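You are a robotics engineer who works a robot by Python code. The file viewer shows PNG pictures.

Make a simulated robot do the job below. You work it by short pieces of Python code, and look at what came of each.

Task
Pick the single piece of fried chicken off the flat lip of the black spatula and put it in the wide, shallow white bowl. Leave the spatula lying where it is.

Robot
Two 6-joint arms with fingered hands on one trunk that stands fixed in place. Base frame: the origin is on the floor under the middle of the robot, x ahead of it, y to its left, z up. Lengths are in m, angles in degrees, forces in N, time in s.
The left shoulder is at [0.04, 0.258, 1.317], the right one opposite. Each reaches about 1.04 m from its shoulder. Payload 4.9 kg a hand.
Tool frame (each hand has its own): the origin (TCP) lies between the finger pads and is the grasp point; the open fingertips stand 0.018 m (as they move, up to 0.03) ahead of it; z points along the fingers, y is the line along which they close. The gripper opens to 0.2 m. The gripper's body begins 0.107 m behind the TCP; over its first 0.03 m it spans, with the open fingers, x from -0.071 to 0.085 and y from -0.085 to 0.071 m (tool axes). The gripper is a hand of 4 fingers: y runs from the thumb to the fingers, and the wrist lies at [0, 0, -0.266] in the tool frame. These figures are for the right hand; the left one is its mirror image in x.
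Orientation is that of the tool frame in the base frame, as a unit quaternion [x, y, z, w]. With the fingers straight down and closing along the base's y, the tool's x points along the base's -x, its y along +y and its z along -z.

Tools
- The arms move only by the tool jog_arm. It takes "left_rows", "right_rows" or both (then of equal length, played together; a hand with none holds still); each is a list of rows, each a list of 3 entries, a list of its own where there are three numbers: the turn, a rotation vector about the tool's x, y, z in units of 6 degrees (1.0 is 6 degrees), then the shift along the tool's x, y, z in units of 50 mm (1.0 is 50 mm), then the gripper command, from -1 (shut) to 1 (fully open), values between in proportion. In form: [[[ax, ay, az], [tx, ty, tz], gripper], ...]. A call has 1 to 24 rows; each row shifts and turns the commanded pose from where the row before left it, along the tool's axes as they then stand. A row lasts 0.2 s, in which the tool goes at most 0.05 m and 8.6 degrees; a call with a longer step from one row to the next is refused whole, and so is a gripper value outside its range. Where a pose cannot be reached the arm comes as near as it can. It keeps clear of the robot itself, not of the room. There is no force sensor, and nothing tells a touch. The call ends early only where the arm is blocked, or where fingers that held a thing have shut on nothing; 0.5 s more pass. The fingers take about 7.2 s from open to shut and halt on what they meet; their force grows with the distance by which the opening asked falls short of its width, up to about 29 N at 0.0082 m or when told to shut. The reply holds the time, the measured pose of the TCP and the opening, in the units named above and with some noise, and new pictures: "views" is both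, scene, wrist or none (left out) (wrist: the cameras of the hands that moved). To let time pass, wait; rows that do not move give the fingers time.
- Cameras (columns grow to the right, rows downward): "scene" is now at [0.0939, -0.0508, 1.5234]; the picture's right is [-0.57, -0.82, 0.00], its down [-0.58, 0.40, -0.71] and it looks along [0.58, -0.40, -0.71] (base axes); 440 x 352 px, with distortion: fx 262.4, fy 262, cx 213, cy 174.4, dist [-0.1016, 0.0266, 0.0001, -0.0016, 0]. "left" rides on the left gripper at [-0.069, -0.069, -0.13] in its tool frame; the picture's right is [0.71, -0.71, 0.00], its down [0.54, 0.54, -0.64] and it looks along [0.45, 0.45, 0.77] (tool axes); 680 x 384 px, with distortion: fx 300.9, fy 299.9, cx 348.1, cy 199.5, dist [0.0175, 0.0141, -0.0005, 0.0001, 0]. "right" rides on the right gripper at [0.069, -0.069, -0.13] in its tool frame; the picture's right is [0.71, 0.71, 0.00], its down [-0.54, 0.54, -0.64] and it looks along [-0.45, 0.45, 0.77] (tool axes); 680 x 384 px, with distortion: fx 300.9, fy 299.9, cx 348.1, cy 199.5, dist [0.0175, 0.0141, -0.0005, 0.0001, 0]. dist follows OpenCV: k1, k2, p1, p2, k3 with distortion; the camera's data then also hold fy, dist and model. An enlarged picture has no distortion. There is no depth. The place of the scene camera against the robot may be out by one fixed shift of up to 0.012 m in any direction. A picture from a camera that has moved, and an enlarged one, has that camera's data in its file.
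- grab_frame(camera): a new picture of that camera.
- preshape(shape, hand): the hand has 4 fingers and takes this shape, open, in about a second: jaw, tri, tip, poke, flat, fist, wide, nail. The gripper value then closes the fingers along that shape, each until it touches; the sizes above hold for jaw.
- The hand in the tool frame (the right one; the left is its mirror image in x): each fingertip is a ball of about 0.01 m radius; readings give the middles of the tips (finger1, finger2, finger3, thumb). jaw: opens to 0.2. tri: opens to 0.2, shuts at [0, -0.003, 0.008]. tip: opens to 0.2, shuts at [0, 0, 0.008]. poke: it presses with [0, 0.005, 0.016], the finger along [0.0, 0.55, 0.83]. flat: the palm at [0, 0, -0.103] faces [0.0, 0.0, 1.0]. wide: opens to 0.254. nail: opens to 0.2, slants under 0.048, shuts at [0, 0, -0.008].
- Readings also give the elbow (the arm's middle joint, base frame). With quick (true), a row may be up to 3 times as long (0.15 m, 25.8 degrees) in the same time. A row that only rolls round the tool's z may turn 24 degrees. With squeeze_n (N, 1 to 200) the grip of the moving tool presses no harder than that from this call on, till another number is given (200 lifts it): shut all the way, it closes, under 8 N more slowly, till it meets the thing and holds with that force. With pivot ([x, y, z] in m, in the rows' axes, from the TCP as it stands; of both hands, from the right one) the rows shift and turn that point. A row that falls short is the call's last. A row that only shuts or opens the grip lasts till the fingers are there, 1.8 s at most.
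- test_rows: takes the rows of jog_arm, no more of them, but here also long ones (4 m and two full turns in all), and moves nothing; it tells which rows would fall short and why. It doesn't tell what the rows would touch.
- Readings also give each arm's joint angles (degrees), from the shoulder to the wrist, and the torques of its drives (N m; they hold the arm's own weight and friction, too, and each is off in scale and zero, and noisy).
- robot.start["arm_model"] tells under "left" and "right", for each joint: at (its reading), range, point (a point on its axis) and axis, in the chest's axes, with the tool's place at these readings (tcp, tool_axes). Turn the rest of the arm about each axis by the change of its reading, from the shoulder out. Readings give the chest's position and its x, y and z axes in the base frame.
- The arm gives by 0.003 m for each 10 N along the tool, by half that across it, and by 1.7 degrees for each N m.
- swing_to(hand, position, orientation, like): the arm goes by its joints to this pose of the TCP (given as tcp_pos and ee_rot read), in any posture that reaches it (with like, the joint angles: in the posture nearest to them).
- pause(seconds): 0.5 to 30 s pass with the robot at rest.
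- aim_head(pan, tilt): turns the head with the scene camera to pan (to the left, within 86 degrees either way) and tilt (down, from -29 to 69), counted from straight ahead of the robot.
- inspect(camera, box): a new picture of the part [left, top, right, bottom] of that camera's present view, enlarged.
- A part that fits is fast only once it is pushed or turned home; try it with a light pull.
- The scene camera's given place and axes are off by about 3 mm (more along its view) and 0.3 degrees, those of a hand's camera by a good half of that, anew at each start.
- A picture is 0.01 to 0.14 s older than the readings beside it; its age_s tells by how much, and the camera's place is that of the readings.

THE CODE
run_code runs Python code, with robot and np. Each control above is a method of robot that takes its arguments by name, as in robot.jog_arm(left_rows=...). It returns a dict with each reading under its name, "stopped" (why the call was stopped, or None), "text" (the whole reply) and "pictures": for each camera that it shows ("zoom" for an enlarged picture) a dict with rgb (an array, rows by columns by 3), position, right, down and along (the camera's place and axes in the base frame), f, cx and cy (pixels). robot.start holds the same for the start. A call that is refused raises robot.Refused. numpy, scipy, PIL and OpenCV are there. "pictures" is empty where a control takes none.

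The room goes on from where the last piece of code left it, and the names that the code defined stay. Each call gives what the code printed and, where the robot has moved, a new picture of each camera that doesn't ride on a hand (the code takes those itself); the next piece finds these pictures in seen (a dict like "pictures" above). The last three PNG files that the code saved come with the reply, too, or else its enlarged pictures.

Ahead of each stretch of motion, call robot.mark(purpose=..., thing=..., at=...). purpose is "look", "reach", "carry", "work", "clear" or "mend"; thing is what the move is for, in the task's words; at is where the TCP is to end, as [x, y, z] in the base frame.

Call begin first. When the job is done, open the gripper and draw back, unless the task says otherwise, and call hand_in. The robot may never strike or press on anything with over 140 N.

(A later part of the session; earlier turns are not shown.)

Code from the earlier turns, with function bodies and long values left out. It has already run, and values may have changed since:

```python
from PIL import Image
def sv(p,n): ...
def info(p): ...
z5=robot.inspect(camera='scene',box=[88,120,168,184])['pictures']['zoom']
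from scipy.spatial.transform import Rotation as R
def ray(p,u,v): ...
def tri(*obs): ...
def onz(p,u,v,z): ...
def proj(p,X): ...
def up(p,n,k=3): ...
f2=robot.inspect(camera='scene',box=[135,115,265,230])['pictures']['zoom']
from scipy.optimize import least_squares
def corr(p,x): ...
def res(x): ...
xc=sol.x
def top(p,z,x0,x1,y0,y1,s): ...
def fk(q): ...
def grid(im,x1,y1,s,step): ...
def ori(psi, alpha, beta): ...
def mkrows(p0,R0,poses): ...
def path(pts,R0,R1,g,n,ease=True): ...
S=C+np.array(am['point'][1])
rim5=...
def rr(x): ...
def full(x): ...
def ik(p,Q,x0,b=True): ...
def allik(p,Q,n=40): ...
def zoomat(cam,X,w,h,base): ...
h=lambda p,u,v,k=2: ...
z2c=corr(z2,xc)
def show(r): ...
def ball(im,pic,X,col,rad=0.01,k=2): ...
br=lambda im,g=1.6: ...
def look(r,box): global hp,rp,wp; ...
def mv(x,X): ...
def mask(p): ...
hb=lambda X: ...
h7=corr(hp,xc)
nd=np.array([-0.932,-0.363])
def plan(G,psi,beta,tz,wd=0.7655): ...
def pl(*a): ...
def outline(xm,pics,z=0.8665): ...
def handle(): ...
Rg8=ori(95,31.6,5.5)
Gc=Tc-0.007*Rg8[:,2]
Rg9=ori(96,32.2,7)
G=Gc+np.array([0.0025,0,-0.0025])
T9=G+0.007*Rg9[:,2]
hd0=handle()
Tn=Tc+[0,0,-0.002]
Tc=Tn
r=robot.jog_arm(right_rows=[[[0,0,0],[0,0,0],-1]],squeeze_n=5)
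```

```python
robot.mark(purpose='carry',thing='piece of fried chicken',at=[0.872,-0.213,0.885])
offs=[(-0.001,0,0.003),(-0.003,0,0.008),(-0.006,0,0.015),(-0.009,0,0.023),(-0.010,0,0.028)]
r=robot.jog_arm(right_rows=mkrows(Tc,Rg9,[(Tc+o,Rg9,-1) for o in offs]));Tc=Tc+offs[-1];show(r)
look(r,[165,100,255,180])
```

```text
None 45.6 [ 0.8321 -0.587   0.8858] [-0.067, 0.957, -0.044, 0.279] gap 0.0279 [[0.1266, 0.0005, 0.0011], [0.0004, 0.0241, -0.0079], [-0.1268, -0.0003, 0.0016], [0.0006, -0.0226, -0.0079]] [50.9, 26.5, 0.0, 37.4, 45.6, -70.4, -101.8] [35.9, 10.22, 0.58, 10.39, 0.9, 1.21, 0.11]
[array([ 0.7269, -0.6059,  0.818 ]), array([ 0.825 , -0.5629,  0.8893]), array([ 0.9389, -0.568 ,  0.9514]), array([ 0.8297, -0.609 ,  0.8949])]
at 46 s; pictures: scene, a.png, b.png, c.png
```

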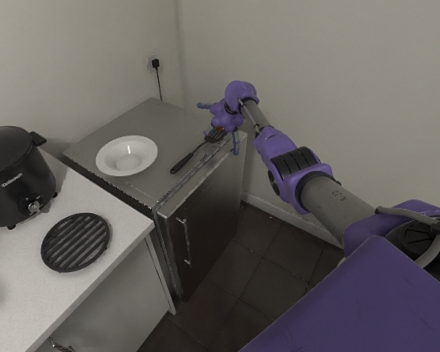

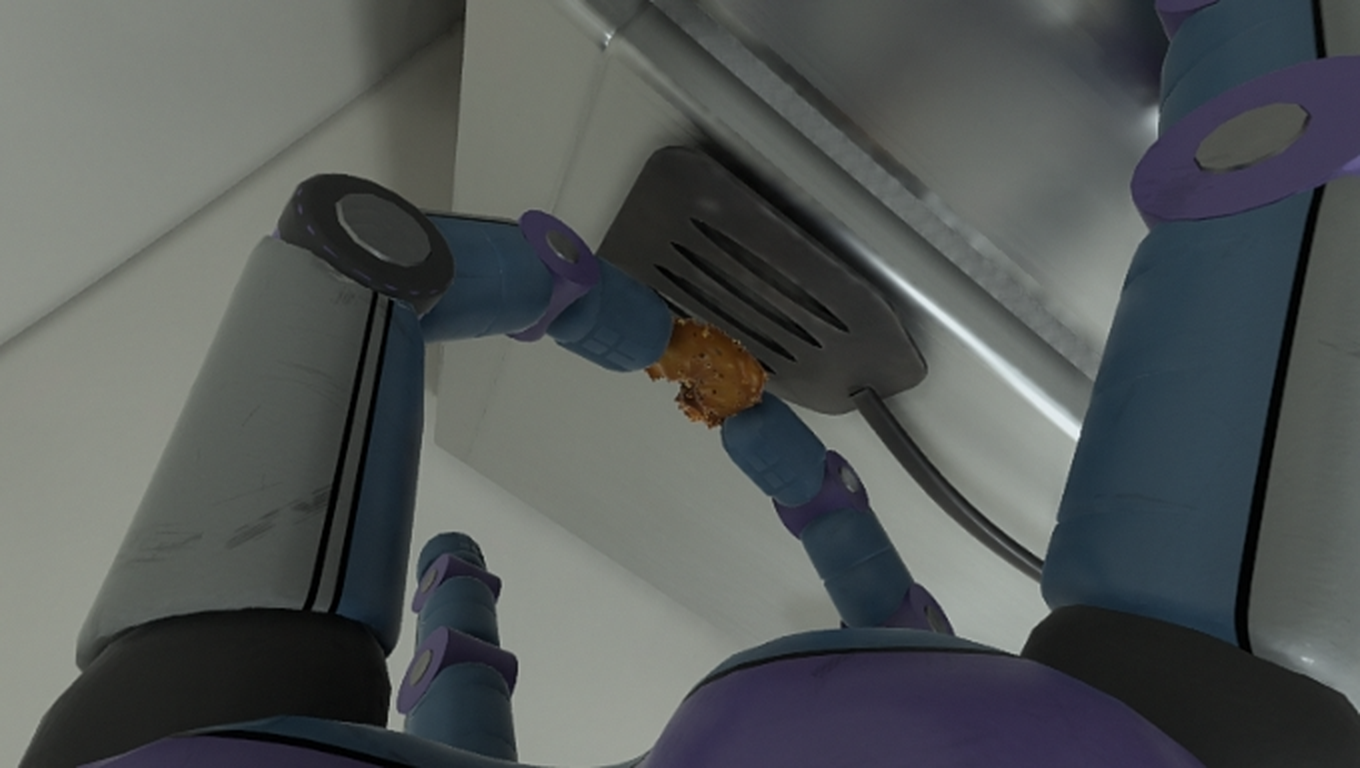

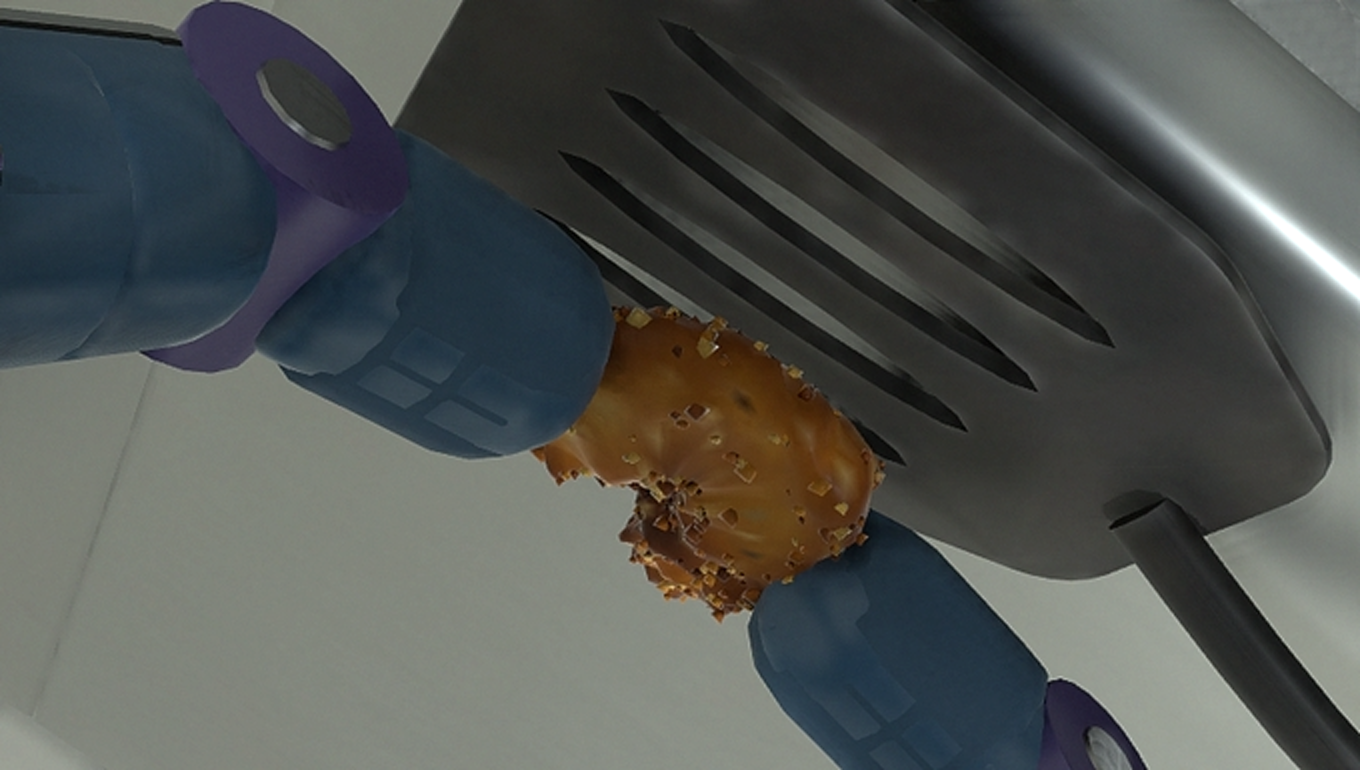

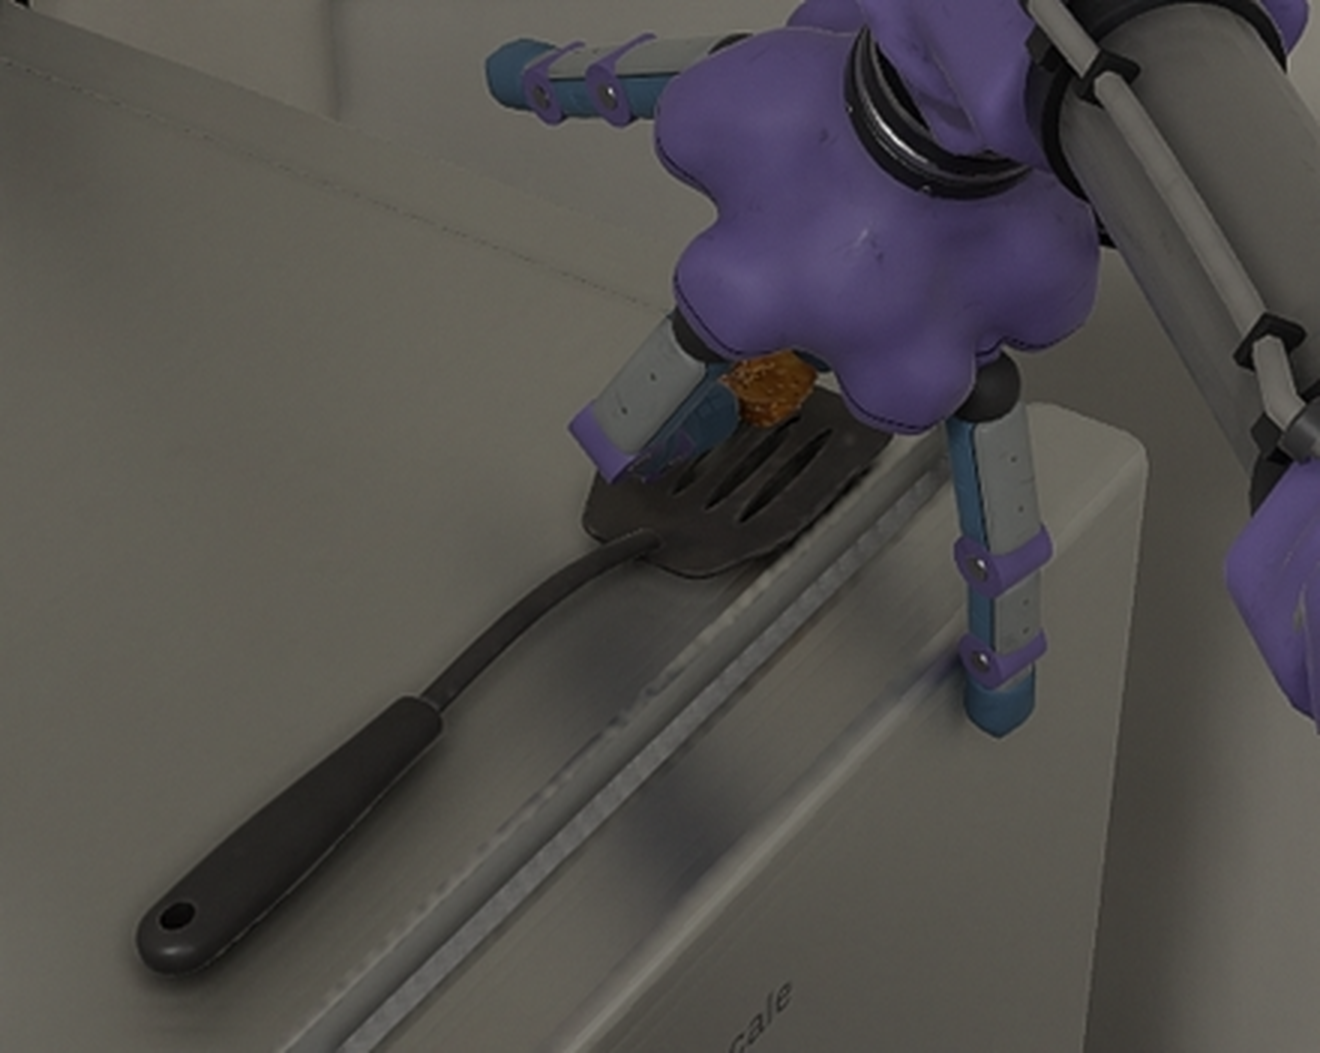

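```python
z5c=corr(z5,xc);BC=np.array([0.8816,-0.2127])
for nm,us in(('inner rim',[(96,222),(346,170),(245,116),(180,277),(130,160),(310,235)]),('bottom',[(161,243),(301,222),(240,186),(185,207),(285,200),(175,268)])):
    so=least_squares(lambda x:[np.linalg.norm((lambda o,d:o+d*(x[0]-o[2])/d[2])(*ray(z5c,*u))[:2]-BC)-x[1] for u in us],[0.88,0.07]);print(nm,so.x,so.fun.round(4))
prof=np.array([(0,0.857),(0.047,0.859),(0.06,0.866),(0.072,0.878),(0.085,0.893),(0.1135,0.8985)])
pr=np.concatenate([np.linspace(a,b,15) for a,b in zip(prof[:-1],prof[1:])])
def seg(J):J=np.array(J,float);return np.concatenate([np.linspace(a,b,6) for a,b in zip(J[:-1],J[1:])])
sp_in=[[0.122,0,0.003],[0.110,0,-0.019],[0.088,0,-0.056],[0.057,0,-0.11]];sp_out=[[0.146,0,-0.013],[0.129,0,-0.031],[0.100,0,-0.0625],[0.057,0,-0.11]]
pin=[[0,0.024,-0.008],[0,0.035,-0.008],[0,0.057,-0.02],[0,0.082,-0.052],[0,0.057,-0.11]]
def hand(sp):return np.concatenate([seg(sp),seg(sp)*[-1,1,1],seg(pin),seg(pin)*[1,-1,1]])
hand_line=np.linspace([0.80,-0.48,0.868],[0.745,-0.32,0.868],20)
def clear(T,Q,sp):
    X=T+hand(sp)@Q.T;rr_=np.linalg.norm(X[:,:2]-BC,axis=1)
    b=np.linalg.norm(np.c_[rr_,X[:,2]][:,None]-pr,axis=2).min()-0.011
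    dd=np.maximum((X[:,:2]-[0.7747,-0.7097])@nd,0);f=np.hypot(dd,np.maximum(X[:,2]-0.85,0)).min()-0.011
    s=np.linalg.norm(X[:,None]-hand_line,axis=2).min()-0.011-0.014
    return np.round([b,f,s],4)
Rb=ori(93,12,0);Gb=np.array([0.835,-0.213,0.903]);Tb=Gb+0.008*Rb[:,2]
print(np.linalg.norm(Tb-0.266*Rb[:,2]-S),clear(Tb,Rb,sp_in),clear(Tb-[0,0,0.012],Rb,sp_out))
Tb1=Tb+[0,0,0.006]
ps=path([Tc,Tc+[-0.035,-0.005,0.06],Tc+[-0.02,0.0,0.11],Tb1+[-0.005,-0.02,0.085],Tb1+[0,0,0.05],Tb1],Rg9,Rb,-1,22)
for p_,Q_,_ in ps:print(p_.round(3),clear(p_,Q_,sp_in),round(np.linalg.norm(p_-0.266*Q_[:,2]-S),3))
rows=mkrows(Tc,Rg9,ps);print(max(np.linalg.norm(x[1]) for x in rows));print(robot.test_rows(right_rows=rows)['text'])
```

```text
inner rim [0.89418735 0.08354408] [-0.0019  0.0036  0.0028 -0.0003 -0.0037 -0.0006]
bottom [0.85837464 0.04791579] [-0.0001  0.001   0.0017 -0.0009 -0.0016 -0.    ]
0.7597177393073271 [0.0117 0.0059 0.0792] [0.0017 0.0045 0.0828]
[ 0.833 -0.588  0.889] [ 0.1816 -0.0087  0.033 ] 0.75
[ 0.83  -0.589  0.895] [ 0.1834 -0.0057  0.0371] 0.748
[ 0.826 -0.589  0.903] [ 0.186  -0.0015  0.0433] 0.744
[ 0.822 -0.588  0.913] [0.1884 0.0025 0.0503] 0.74
[ 0.818 -0.584  0.924] [0.189  0.0091 0.057 ] 0.735
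[ 0.816 -0.574  0.936] [0.1857 0.0194 0.0633] 0.73
[ 0.814 -0.557  0.948] [0.1768 0.0302 0.0685] 0.724
[ 0.815 -0.531  0.958] [0.1617 0.041  0.0711] 0.717
[ 0.816 -0.496  0.966] [0.1391 0.0511 0.0787] 0.71
[ 0.819 -0.454  0.971] [0.111  0.0586 0.072 ] 0.705
[ 0.822 -0.408  0.973] [0.0872 0.0629 0.0607] 0.702
[ 0.825 -0.361  0.971] [0.0687 0.064  0.0492] 0.703
[ 0.828 -0.317  0.966] [0.0648 0.0621 0.0384] 0.708
[ 0.831 -0.281  0.96 ] [0.0587 0.0578 0.0404] 0.716
[ 0.833 -0.253  0.951] [0.0484 0.0516 0.0533] 0.724
[ 0.835 -0.234  0.941] [0.0416 0.0442 0.0655] 0.732
[ 0.836 -0.222  0.931] [0.0376 0.0364 0.0734] 0.74
[ 0.836 -0.216  0.922] [0.0339 0.0288 0.0774] 0.746
[ 0.837 -0.214  0.913] [0.0267 0.022  0.079 ] 0.751
[ 0.837 -0.213  0.907] [0.0213 0.0166 0.0794] 0.755
[ 0.837 -0.213  0.903] [0.0179 0.0131 0.0795] 0.758
[ 0.837 -0.213  0.901] [0.0167 0.0119 0.0795] 0.758
0.9419826114660693
every row is in reach
right fingertips at the last pose, as now bent (base frame): [[0.711, -0.219, 0.875], [0.832, -0.188, 0.91], [0.96, -0.205, 0.927], [0.835, -0.235, 0.91]]
at 46 s; pictures: scene
```

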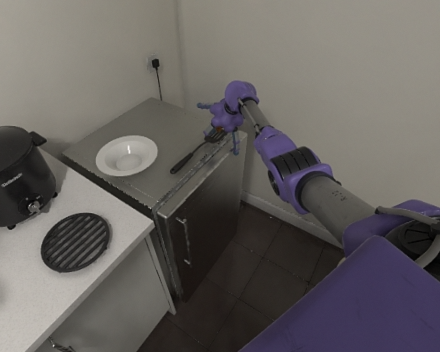

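```python
robot.mark(purpose='carry',thing='piece of fried chicken',at=[0.838,-0.213,0.883])
r=robot.jog_arm(right_rows=rows);Tc=Tb1;show(r)
look(r,[80,95,190,200])
```

```text
None 50.3 [ 0.8373 -0.2134  0.9016] [-0.027, 0.994, 0.004, 0.108] gap 0.027 [[0.1303, -0.0005, -0.0014], [-0.0013, 0.0235, -0.007], [-0.1331, -0.0004, -0.0019], [0.0006, -0.0226, -0.0079]] [60.8, -3.4, 0.0, 33.6, 28.7, -98.6, -60.1] [37.6, -1.62, 0.5, 9.83, -0.23, 0.16, 0.14]
[array([ 0.71  , -0.2208,  0.875 ]), array([ 0.8358, -0.19  ,  0.9088]), array([ 0.9667, -0.2068,  0.932 ]), array([ 0.8363, -0.2361,  0.9091])]
at 50 s; pictures: scene, a.png, b.png, c.png
```

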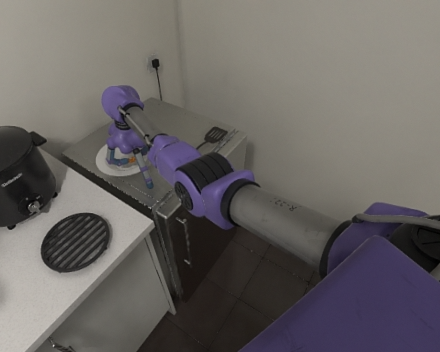

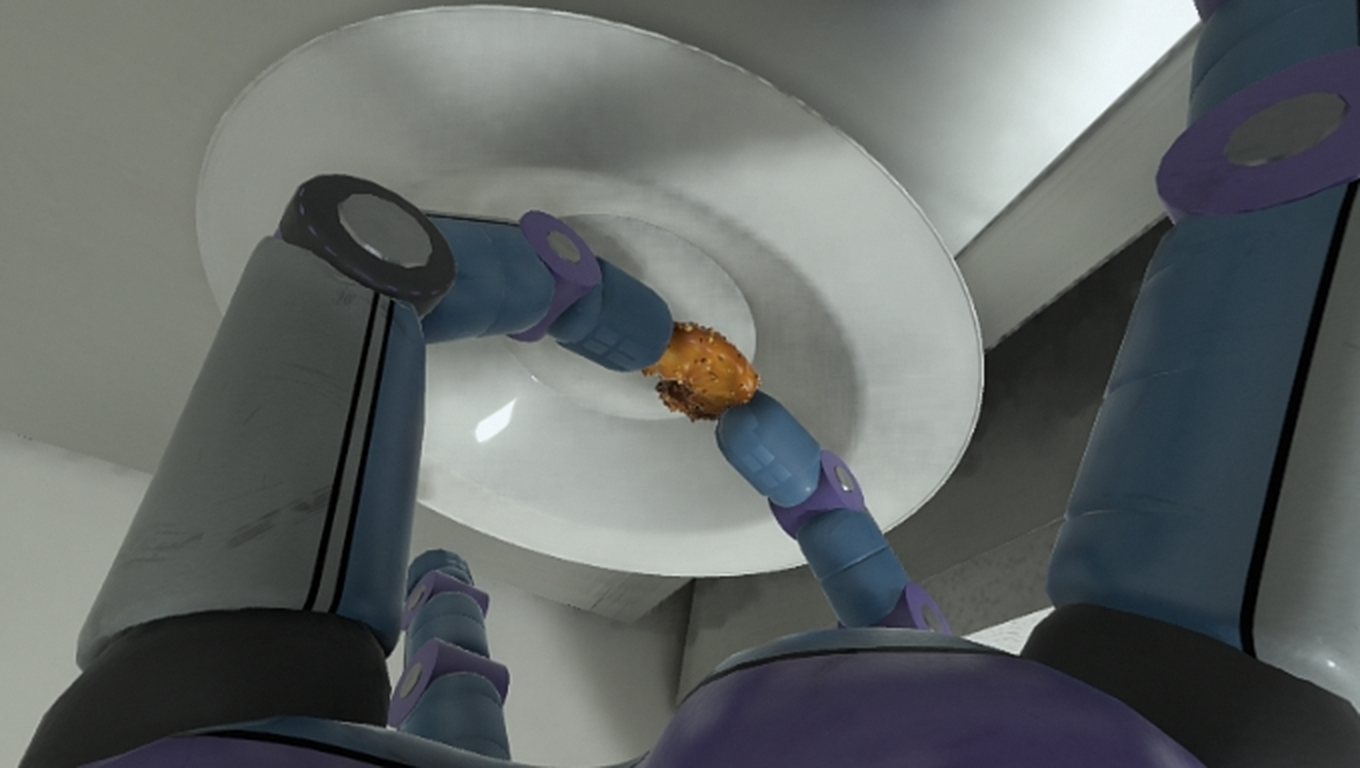

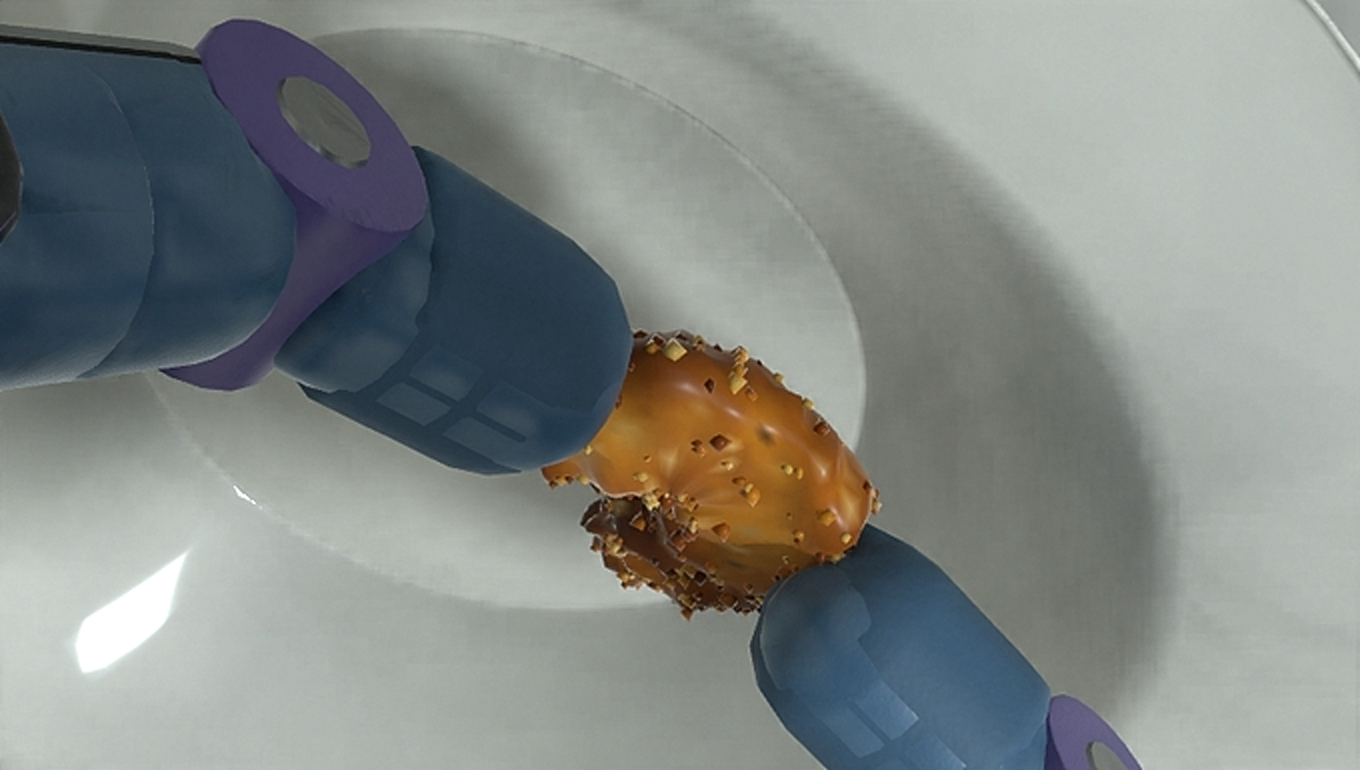

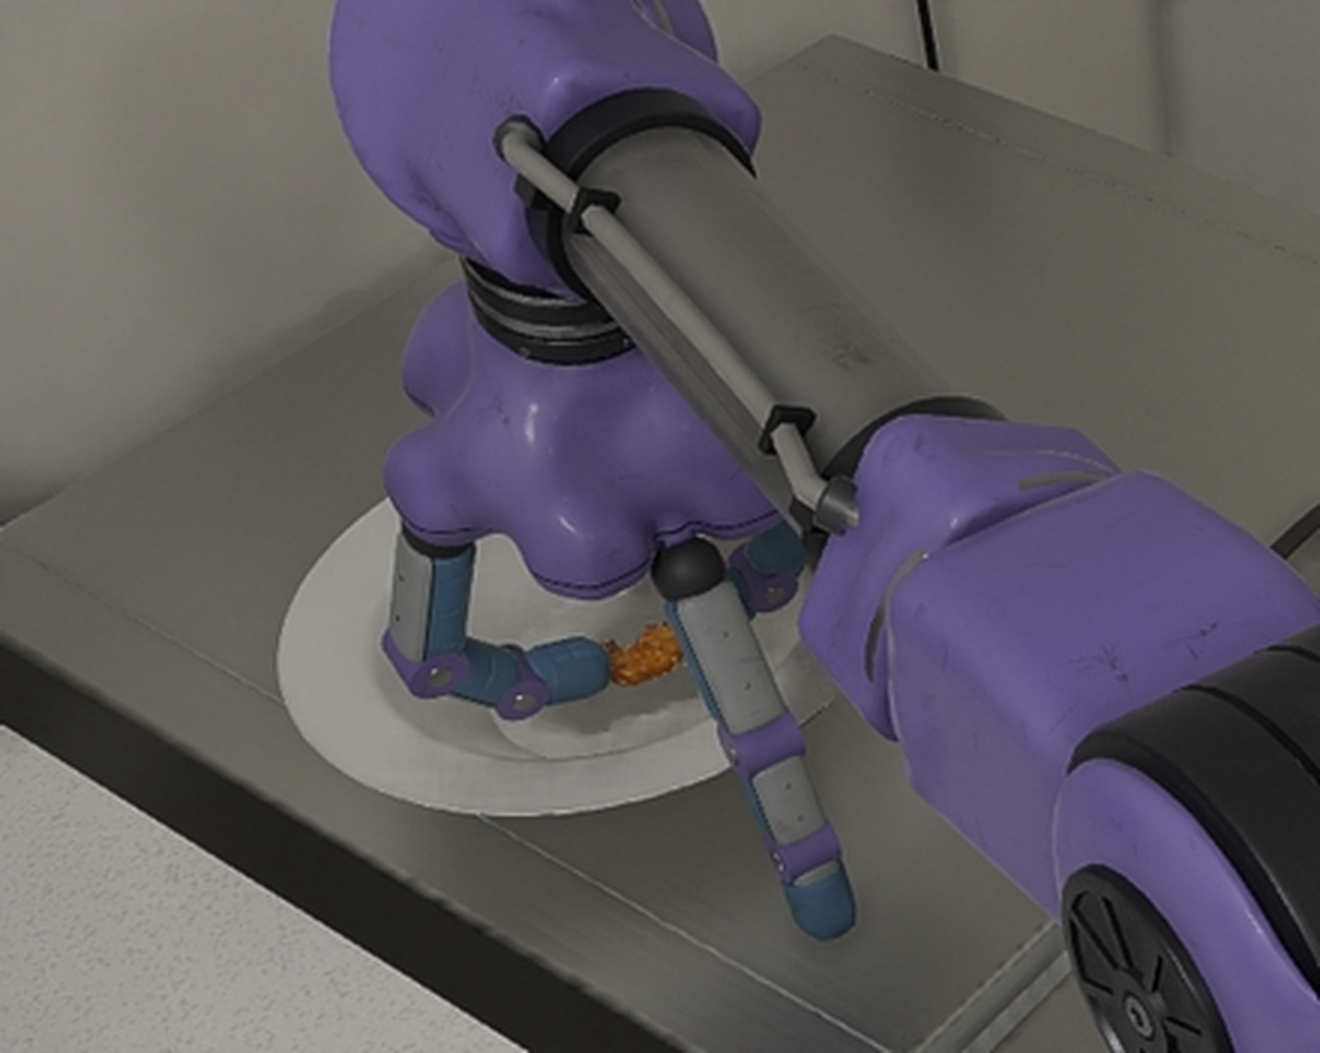

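```python
rimw=[(196,210),(230,105),(330,33),(480,5),(650,35),(800,100),(920,207),(985,360),(950,477),(760,573),(600,566),(480,533)]
def rr(x):
    return [np.linalg.norm((lambda o,d:o+d*(x[2]-o[2])/d[2])(*ray(*u))[:2]-x[:2])-x[3] for u in [(z5c,*a) for a in rim5]+[h(rp,*a) for a in rimw]]
so=least_squares(rr,[0.87,-0.22,0.89,0.11]);print(so.x,np.abs(so.fun).max());BC=so.x[:2]
bot=[h(wp,*a) for a in[(400,30),(560,58),(720,133),(830,260),(865,400),(560,608),(400,580),(240,494),(160,390)]]+[(z5c,*a) for a in[(161,243),(301,222),(240,186),(185,207),(285,200),(175,268)]]
so=least_squares(lambda x:[np.linalg.norm((lambda o,d:o+d*(x[0]-o[2])/d[2])(*ray(*u))[:2]-BC)-x[1] for u in bot],[0.86,0.05]);print(so.x)
Q=R.from_quat(r['right_ee_rot']).as_matrix();p=np.array(r['right_tcp_pos']);hc=corr(hp,xc)
for uv in[(580,666),(515,688),(425,662),(436,535)]:
    o,d=ray(*h(hc,*uv,3));X=o+d*((p-o)@Q[:,0])/(d@Q[:,0]);print((Q.T@(X-p)).round(4))
```

```text
[ 0.88291237 -0.21189218  0.89759842  0.11318244] 0.0023963640699073696
[0.85939573 0.04776714]
[ 0.      0.0219 -0.0091]
[ 0.      0.0459 -0.0125]
[ 0.      0.0724 -0.0452]
[ 0.      0.0574 -0.102 ]
at 50 s; pictures: none, as the robot has not moved
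```

```python
prof=np.array([(0,0.858),(0.048,0.8594),(0.06,0.867),(0.072,0.879),(0.0835,0.8935),(0.1132,0.8976)])
pr=np.concatenate([np.linspace(a,b,15) for a,b in zip(prof[:-1],prof[1:])])
sp_now=[[0.1303,0,-0.0014],[0.117,0,-0.023],[0.092,0,-0.058],[0.057,0,-0.105]]
pin_c=[[0,0.023,-0.008],[0,0.047,-0.0115],[0,0.073,-0.045],[0,0.057,-0.102]];pin_o=[[0,0.033,-0.007],[0,0.057,-0.0115],[0,0.081,-0.048],[0,0.057,-0.102]]
for x,al in((0.835,10),(0.84,11),(0.845,12),(0.85,13)):
  for z in(0.899,0.896,0.893):
    Q_=ori(93,al,0);T_=np.array([x,-0.212,z])+0.008*Q_[:,2]
    pin=pin_c;a=clear(T_,Q_,sp_now);pin=pin_o;b=clear(T_,Q_,sp_out)
    print(x,al,z,round(np.linalg.norm(T_-0.266*Q_[:,2]-S),4),a[:2],b[:2])
```

```text
0.835 10 0.899 0.7689 [0.0058 0.0089] [0.0003 0.0176]
0.835 10 0.896 0.7695 [0.0039 0.0059] [-0.0019  0.0146]
0.835 10 0.893 0.7702 [0.002  0.0029] [-0.0038  0.0116]
0.84 11 0.899 0.7696 [0.0085 0.0067] [0.0025 0.0151]
0.84 11 0.896 0.7703 [0.0067 0.0037] [0.0006 0.0121]
0.84 11 0.893 0.7709 [0.0048 0.0007] [-0.0013  0.0091]
0.845 12 0.899 0.7704 [0.0112 0.0045] [0.0048 0.0125]
0.845 12 0.896 0.771 [0.0093 0.0015] [0.003  0.0095]
0.845 12 0.893 0.7717 [ 0.0074 -0.0015] [0.0011 0.0065]
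0.85 13 0.899 0.7712 [0.0136 0.0023] [0.007 0.01 ]
0.85 13 0.896 0.7718 [ 0.0118 -0.0007] [0.0051 0.007 ]
0.85 13 0.893 0.7725 [ 0.0095 -0.0037] [0.0033 0.004 ]
at 50 s; pictures: none, as the robot has not moved
```

```python
Tr=np.array([0.841,-0.2125,0.8982])+0.008*Rb[:,2]
robot.mark(purpose='carry',thing='piece of fried chicken',at=Tr.round(3).tolist())
r=robot.jog_arm(right_rows=mkrows(Tc,Rb,path([Tc,Tr],Rb,Rb,-1,3)));Tc=Tr;show(r)
Tend=np.array([0.74,-0.26,1.04])
robot.mark(purpose='clear',thing='piece of fried chicken',at=Tend.tolist())
r=robot.jog_arm(right_rows=[[[0,0,0],[0,0,0],-0.54]]);show(r)
look(r,[80,95,190,200])
```

```text
None 51.2 [ 0.8418 -0.2118  0.8911] [-0.027, 0.994, 0.004, 0.108] gap 0.027 [[0.1311, 0.0002, -0.0016], [0.0002, 0.0232, -0.0087], [-0.1344, -0.0007, -0.0035], [0.0006, -0.0226, -0.0079]] [63.4, -3.3, 0.0, 27.2, 26.8, -93.7, -62.1] [37.99, -0.75, 0.62, 9.68, -0.16, 0.28, 0.08]
[array([ 0.7136, -0.2185,  0.8645]), array([ 0.8385, -0.1888,  0.8996]), array([ 0.9722, -0.2055,  0.9234]), array([ 0.8408, -0.2345,  0.8986])]
None 52.5 [ 0.8419 -0.2117  0.8911] [-0.027, 0.994, 0.004, 0.108] gap 0.0476 [[0.1452, -0.0001, -0.0119], [0.0002, 0.0333, -0.0078], [-0.1409, 0.0, -0.0083], [0.0003, -0.0327, -0.0078]] [63.3, -3.3, 0.0, 27.5, 26.8, -93.8, -62.1] [38.41, -1.26, 0.52, 9.55, -0.16, 0.26, 0.1]
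[array([ 0.6978, -0.2196,  0.8715]), array([ 0.8382, -0.1786,  0.8987]), array([ 0.9775, -0.2044,  0.9295]), array([ 0.8417, -0.2445,  0.8986])]
at 53 s; pictures: scene, a.png, b.png, c.png
```

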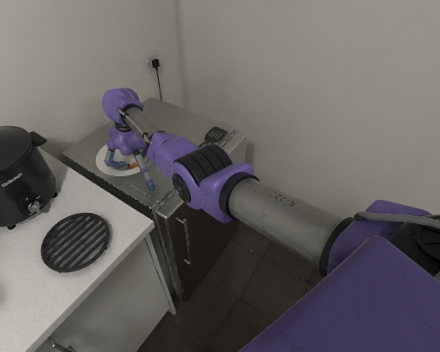

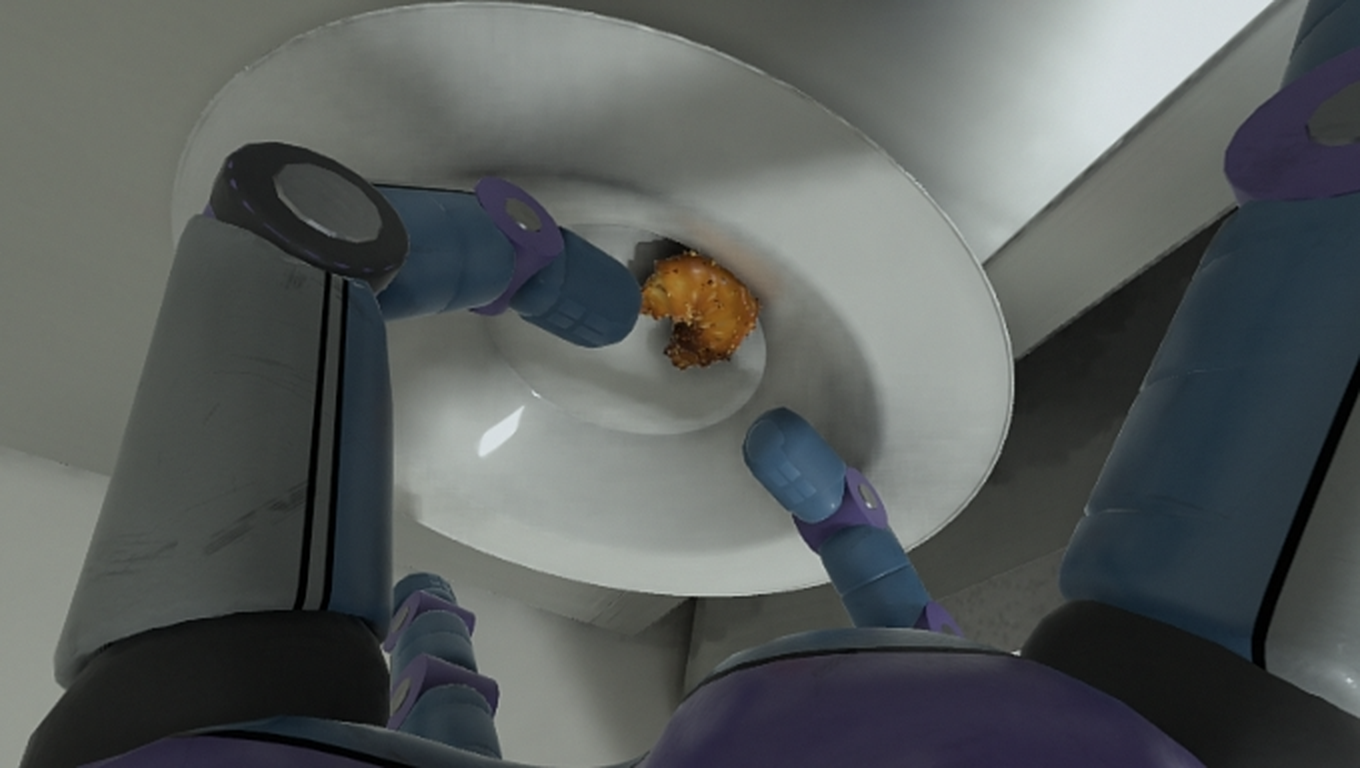

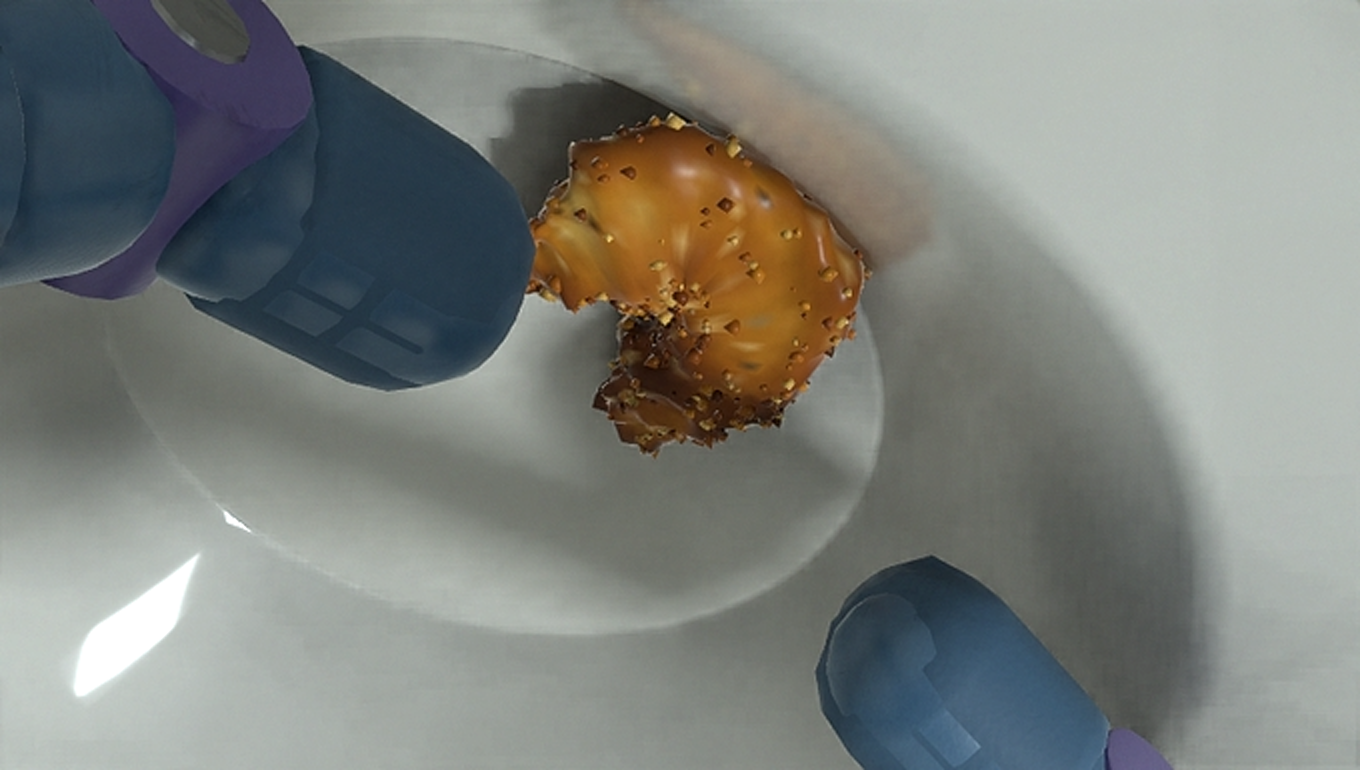

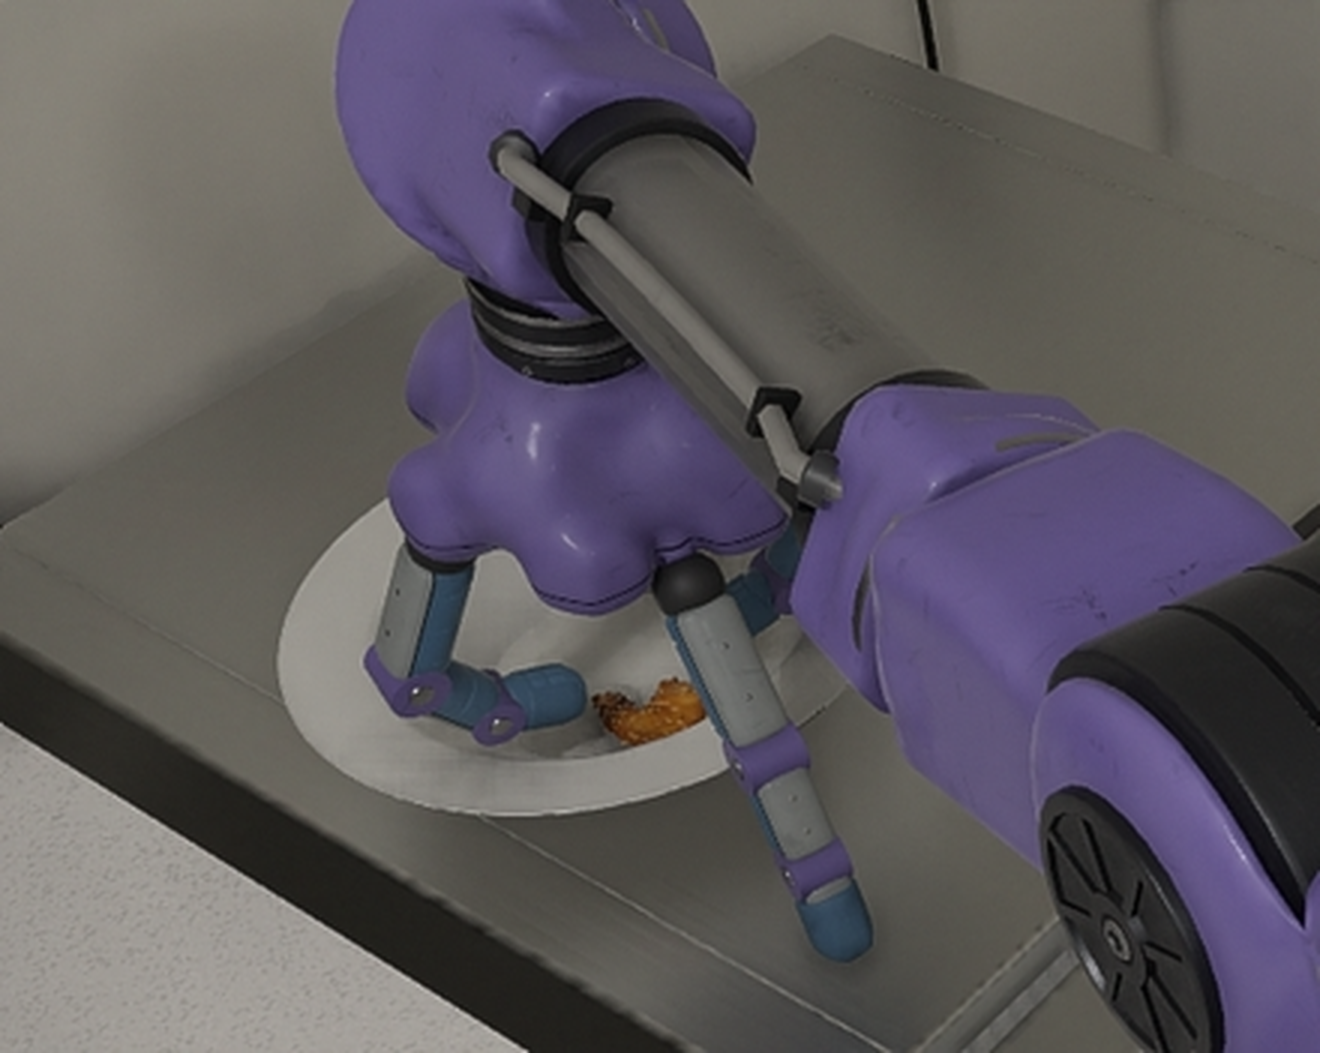

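```python
ps=path([Tc,Tc+[-0.005,0,0.11],Tend],Rb,ori(93,18,0),-0.54,14)
ps=[(p_,Q_,-0.54 if i<4 else min(0.0,-0.54+0.056*(i-3))) for i,(p_,Q_,_) in enumerate(ps)]
rows=mkrows(Tc,Rb,ps);t=robot.test_rows(right_rows=rows)['text'];print(t)
if 'fall short' not in t:
    robot.mark(purpose='clear',thing='piece of fried chicken',at=Tend.tolist())
    r=robot.jog_arm(right_rows=rows);Tc=Tend;show(r)
    rp=robot.grab_frame(camera='right')['pictures']['right'];up(rp,'a.png',2)
    e1=robot.inspect(camera='scene',box=[88,120,168,184])['pictures']['zoom']
    e2=robot.inspect(camera='scene',box=[135,115,265,230])['pictures']['zoom']
    Image.fromarray(np.vstack([np.hstack([z5['rgb'],e1['rgb']]),np.hstack([f2['rgb'],e2['rgb']])])).resize((1320,1053)).save('b.png')
    print('handle end after the lift',onz(*h(h7,178,916,3),0.868),'was [0.7362,-0.3282]; neck',onz(*h(h7,655,540,3),0.858),'was',onz(*h(z2c,612,545,3),0.858))
```

```text
every row is in reach
right fingertips at the last pose, as now bent (base frame): [[0.597, -0.267, 1.007], [0.734, -0.227, 1.048], [0.87, -0.253, 1.093], [0.738, -0.293, 1.048]]
None 55.8 [ 0.7383 -0.2595  1.0407] [-0.026, 0.987, 0.005, 0.157] gap 0.0992 [[0.146, -0.0002, -0.013], [0.0002, 0.0599, 0.0076], [-0.1462, 0.001, -0.0131], [0.0004, -0.0591, 0.0076]] [44.2, 0.8, 0.0, 84.1, 57.8, -142.7, -36.5] [32.41, 0.73, 0.35, 8.07, -0.05, 0.14, 0.11]
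[array([ 0.5957, -0.2672,  1.0078]), array([ 0.7373, -0.1996,  1.0335]), array([ 0.873 , -0.2515,  1.0985]), array([ 0.7434, -0.3184,  1.0333])]
handle end after the lift [ 0.7413 -0.3267  0.868 ] was [0.7362,-0.3282]; neck [ 0.8165 -0.5368  0.858 ] was [ 0.8152 -0.5366  0.858 ]
at 56 s; pictures: scene, a.png, b.png
```

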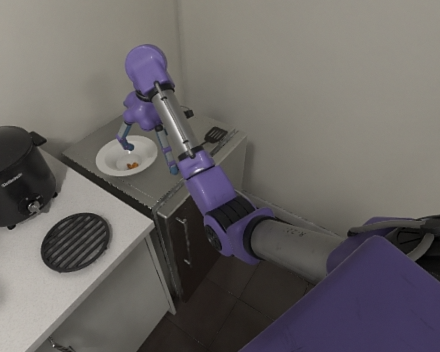

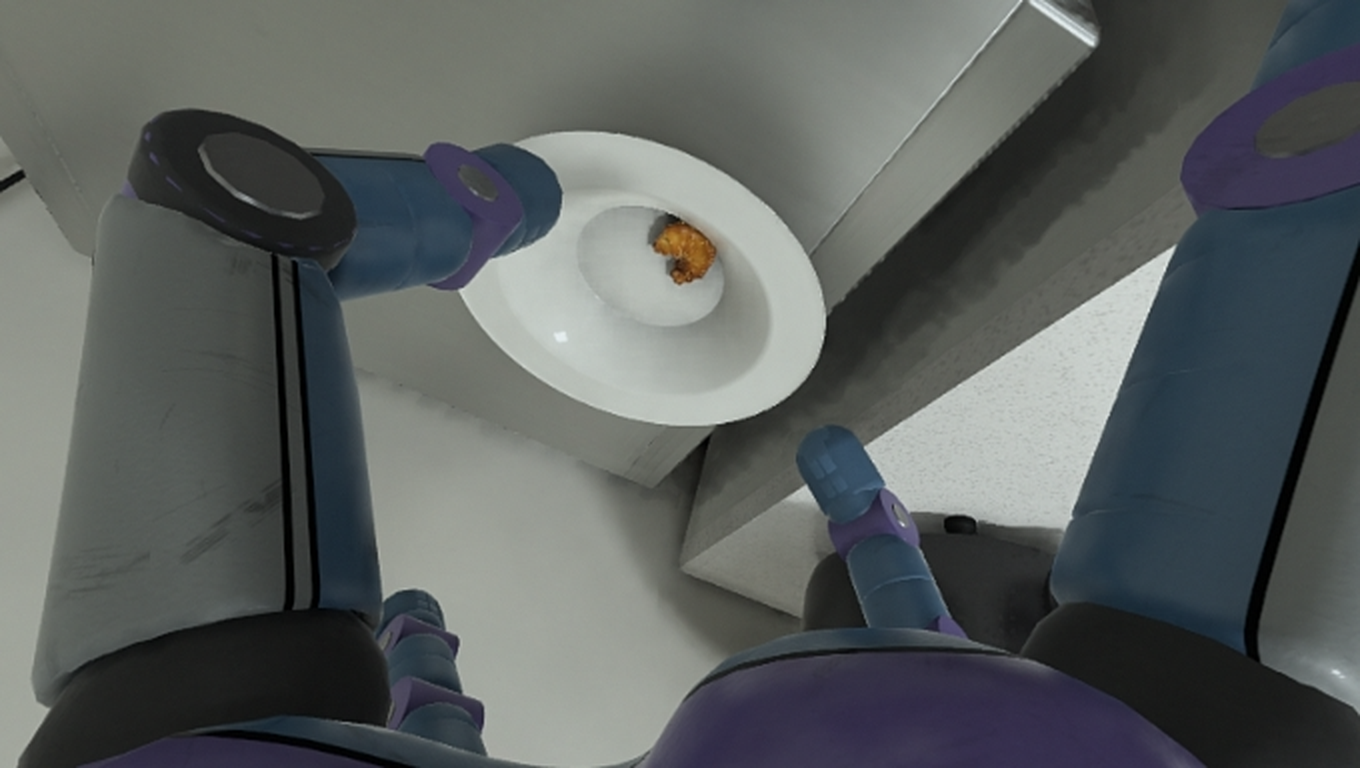

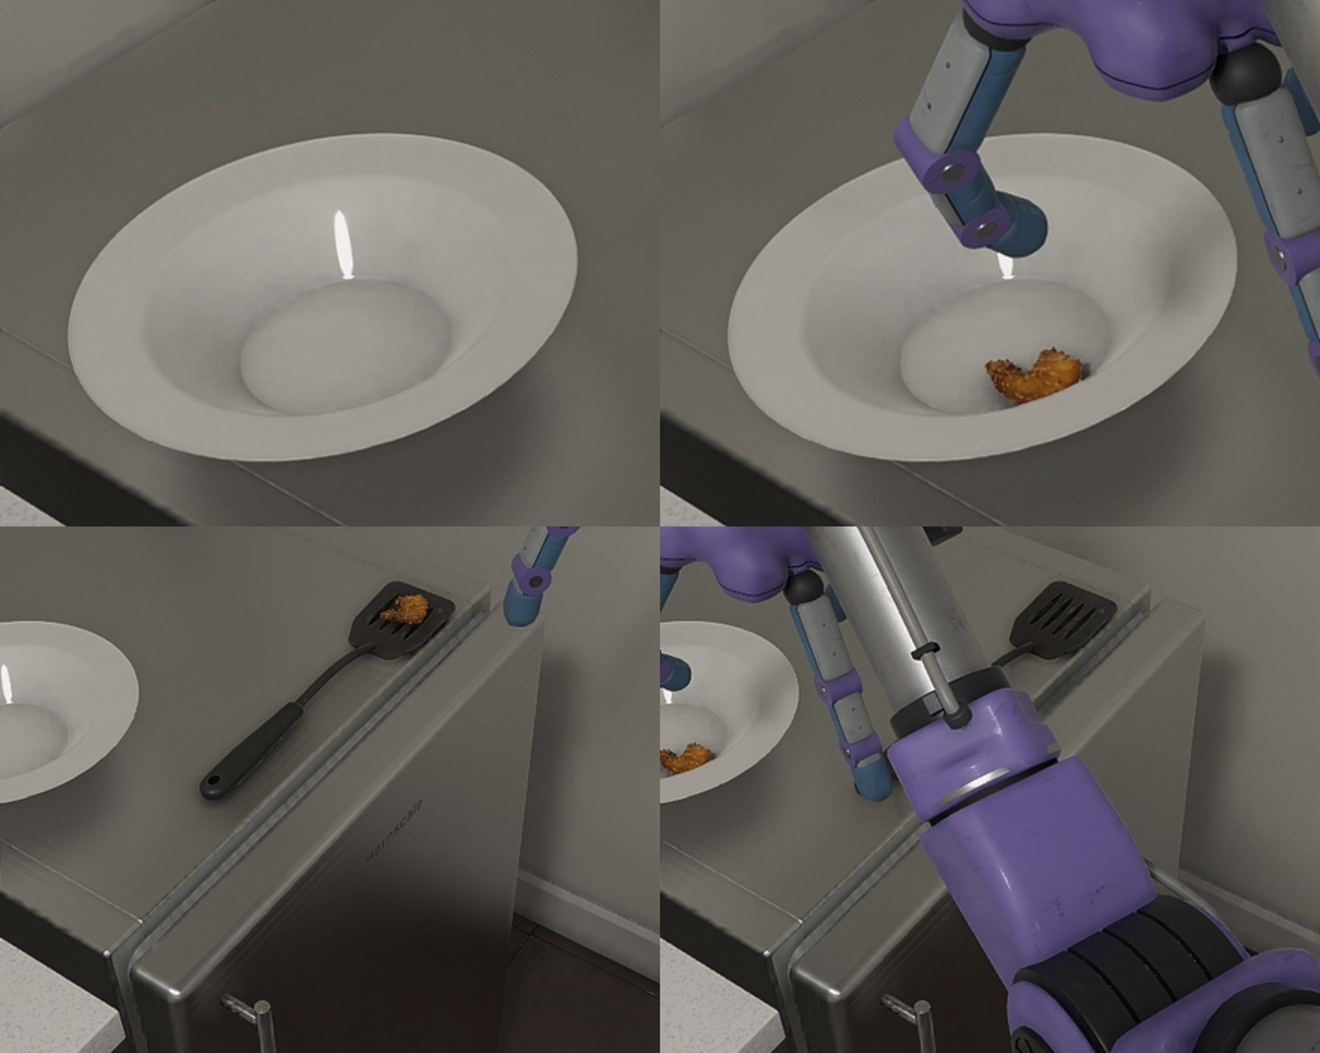

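Request:
hand_in()

```text
Handed in.
```

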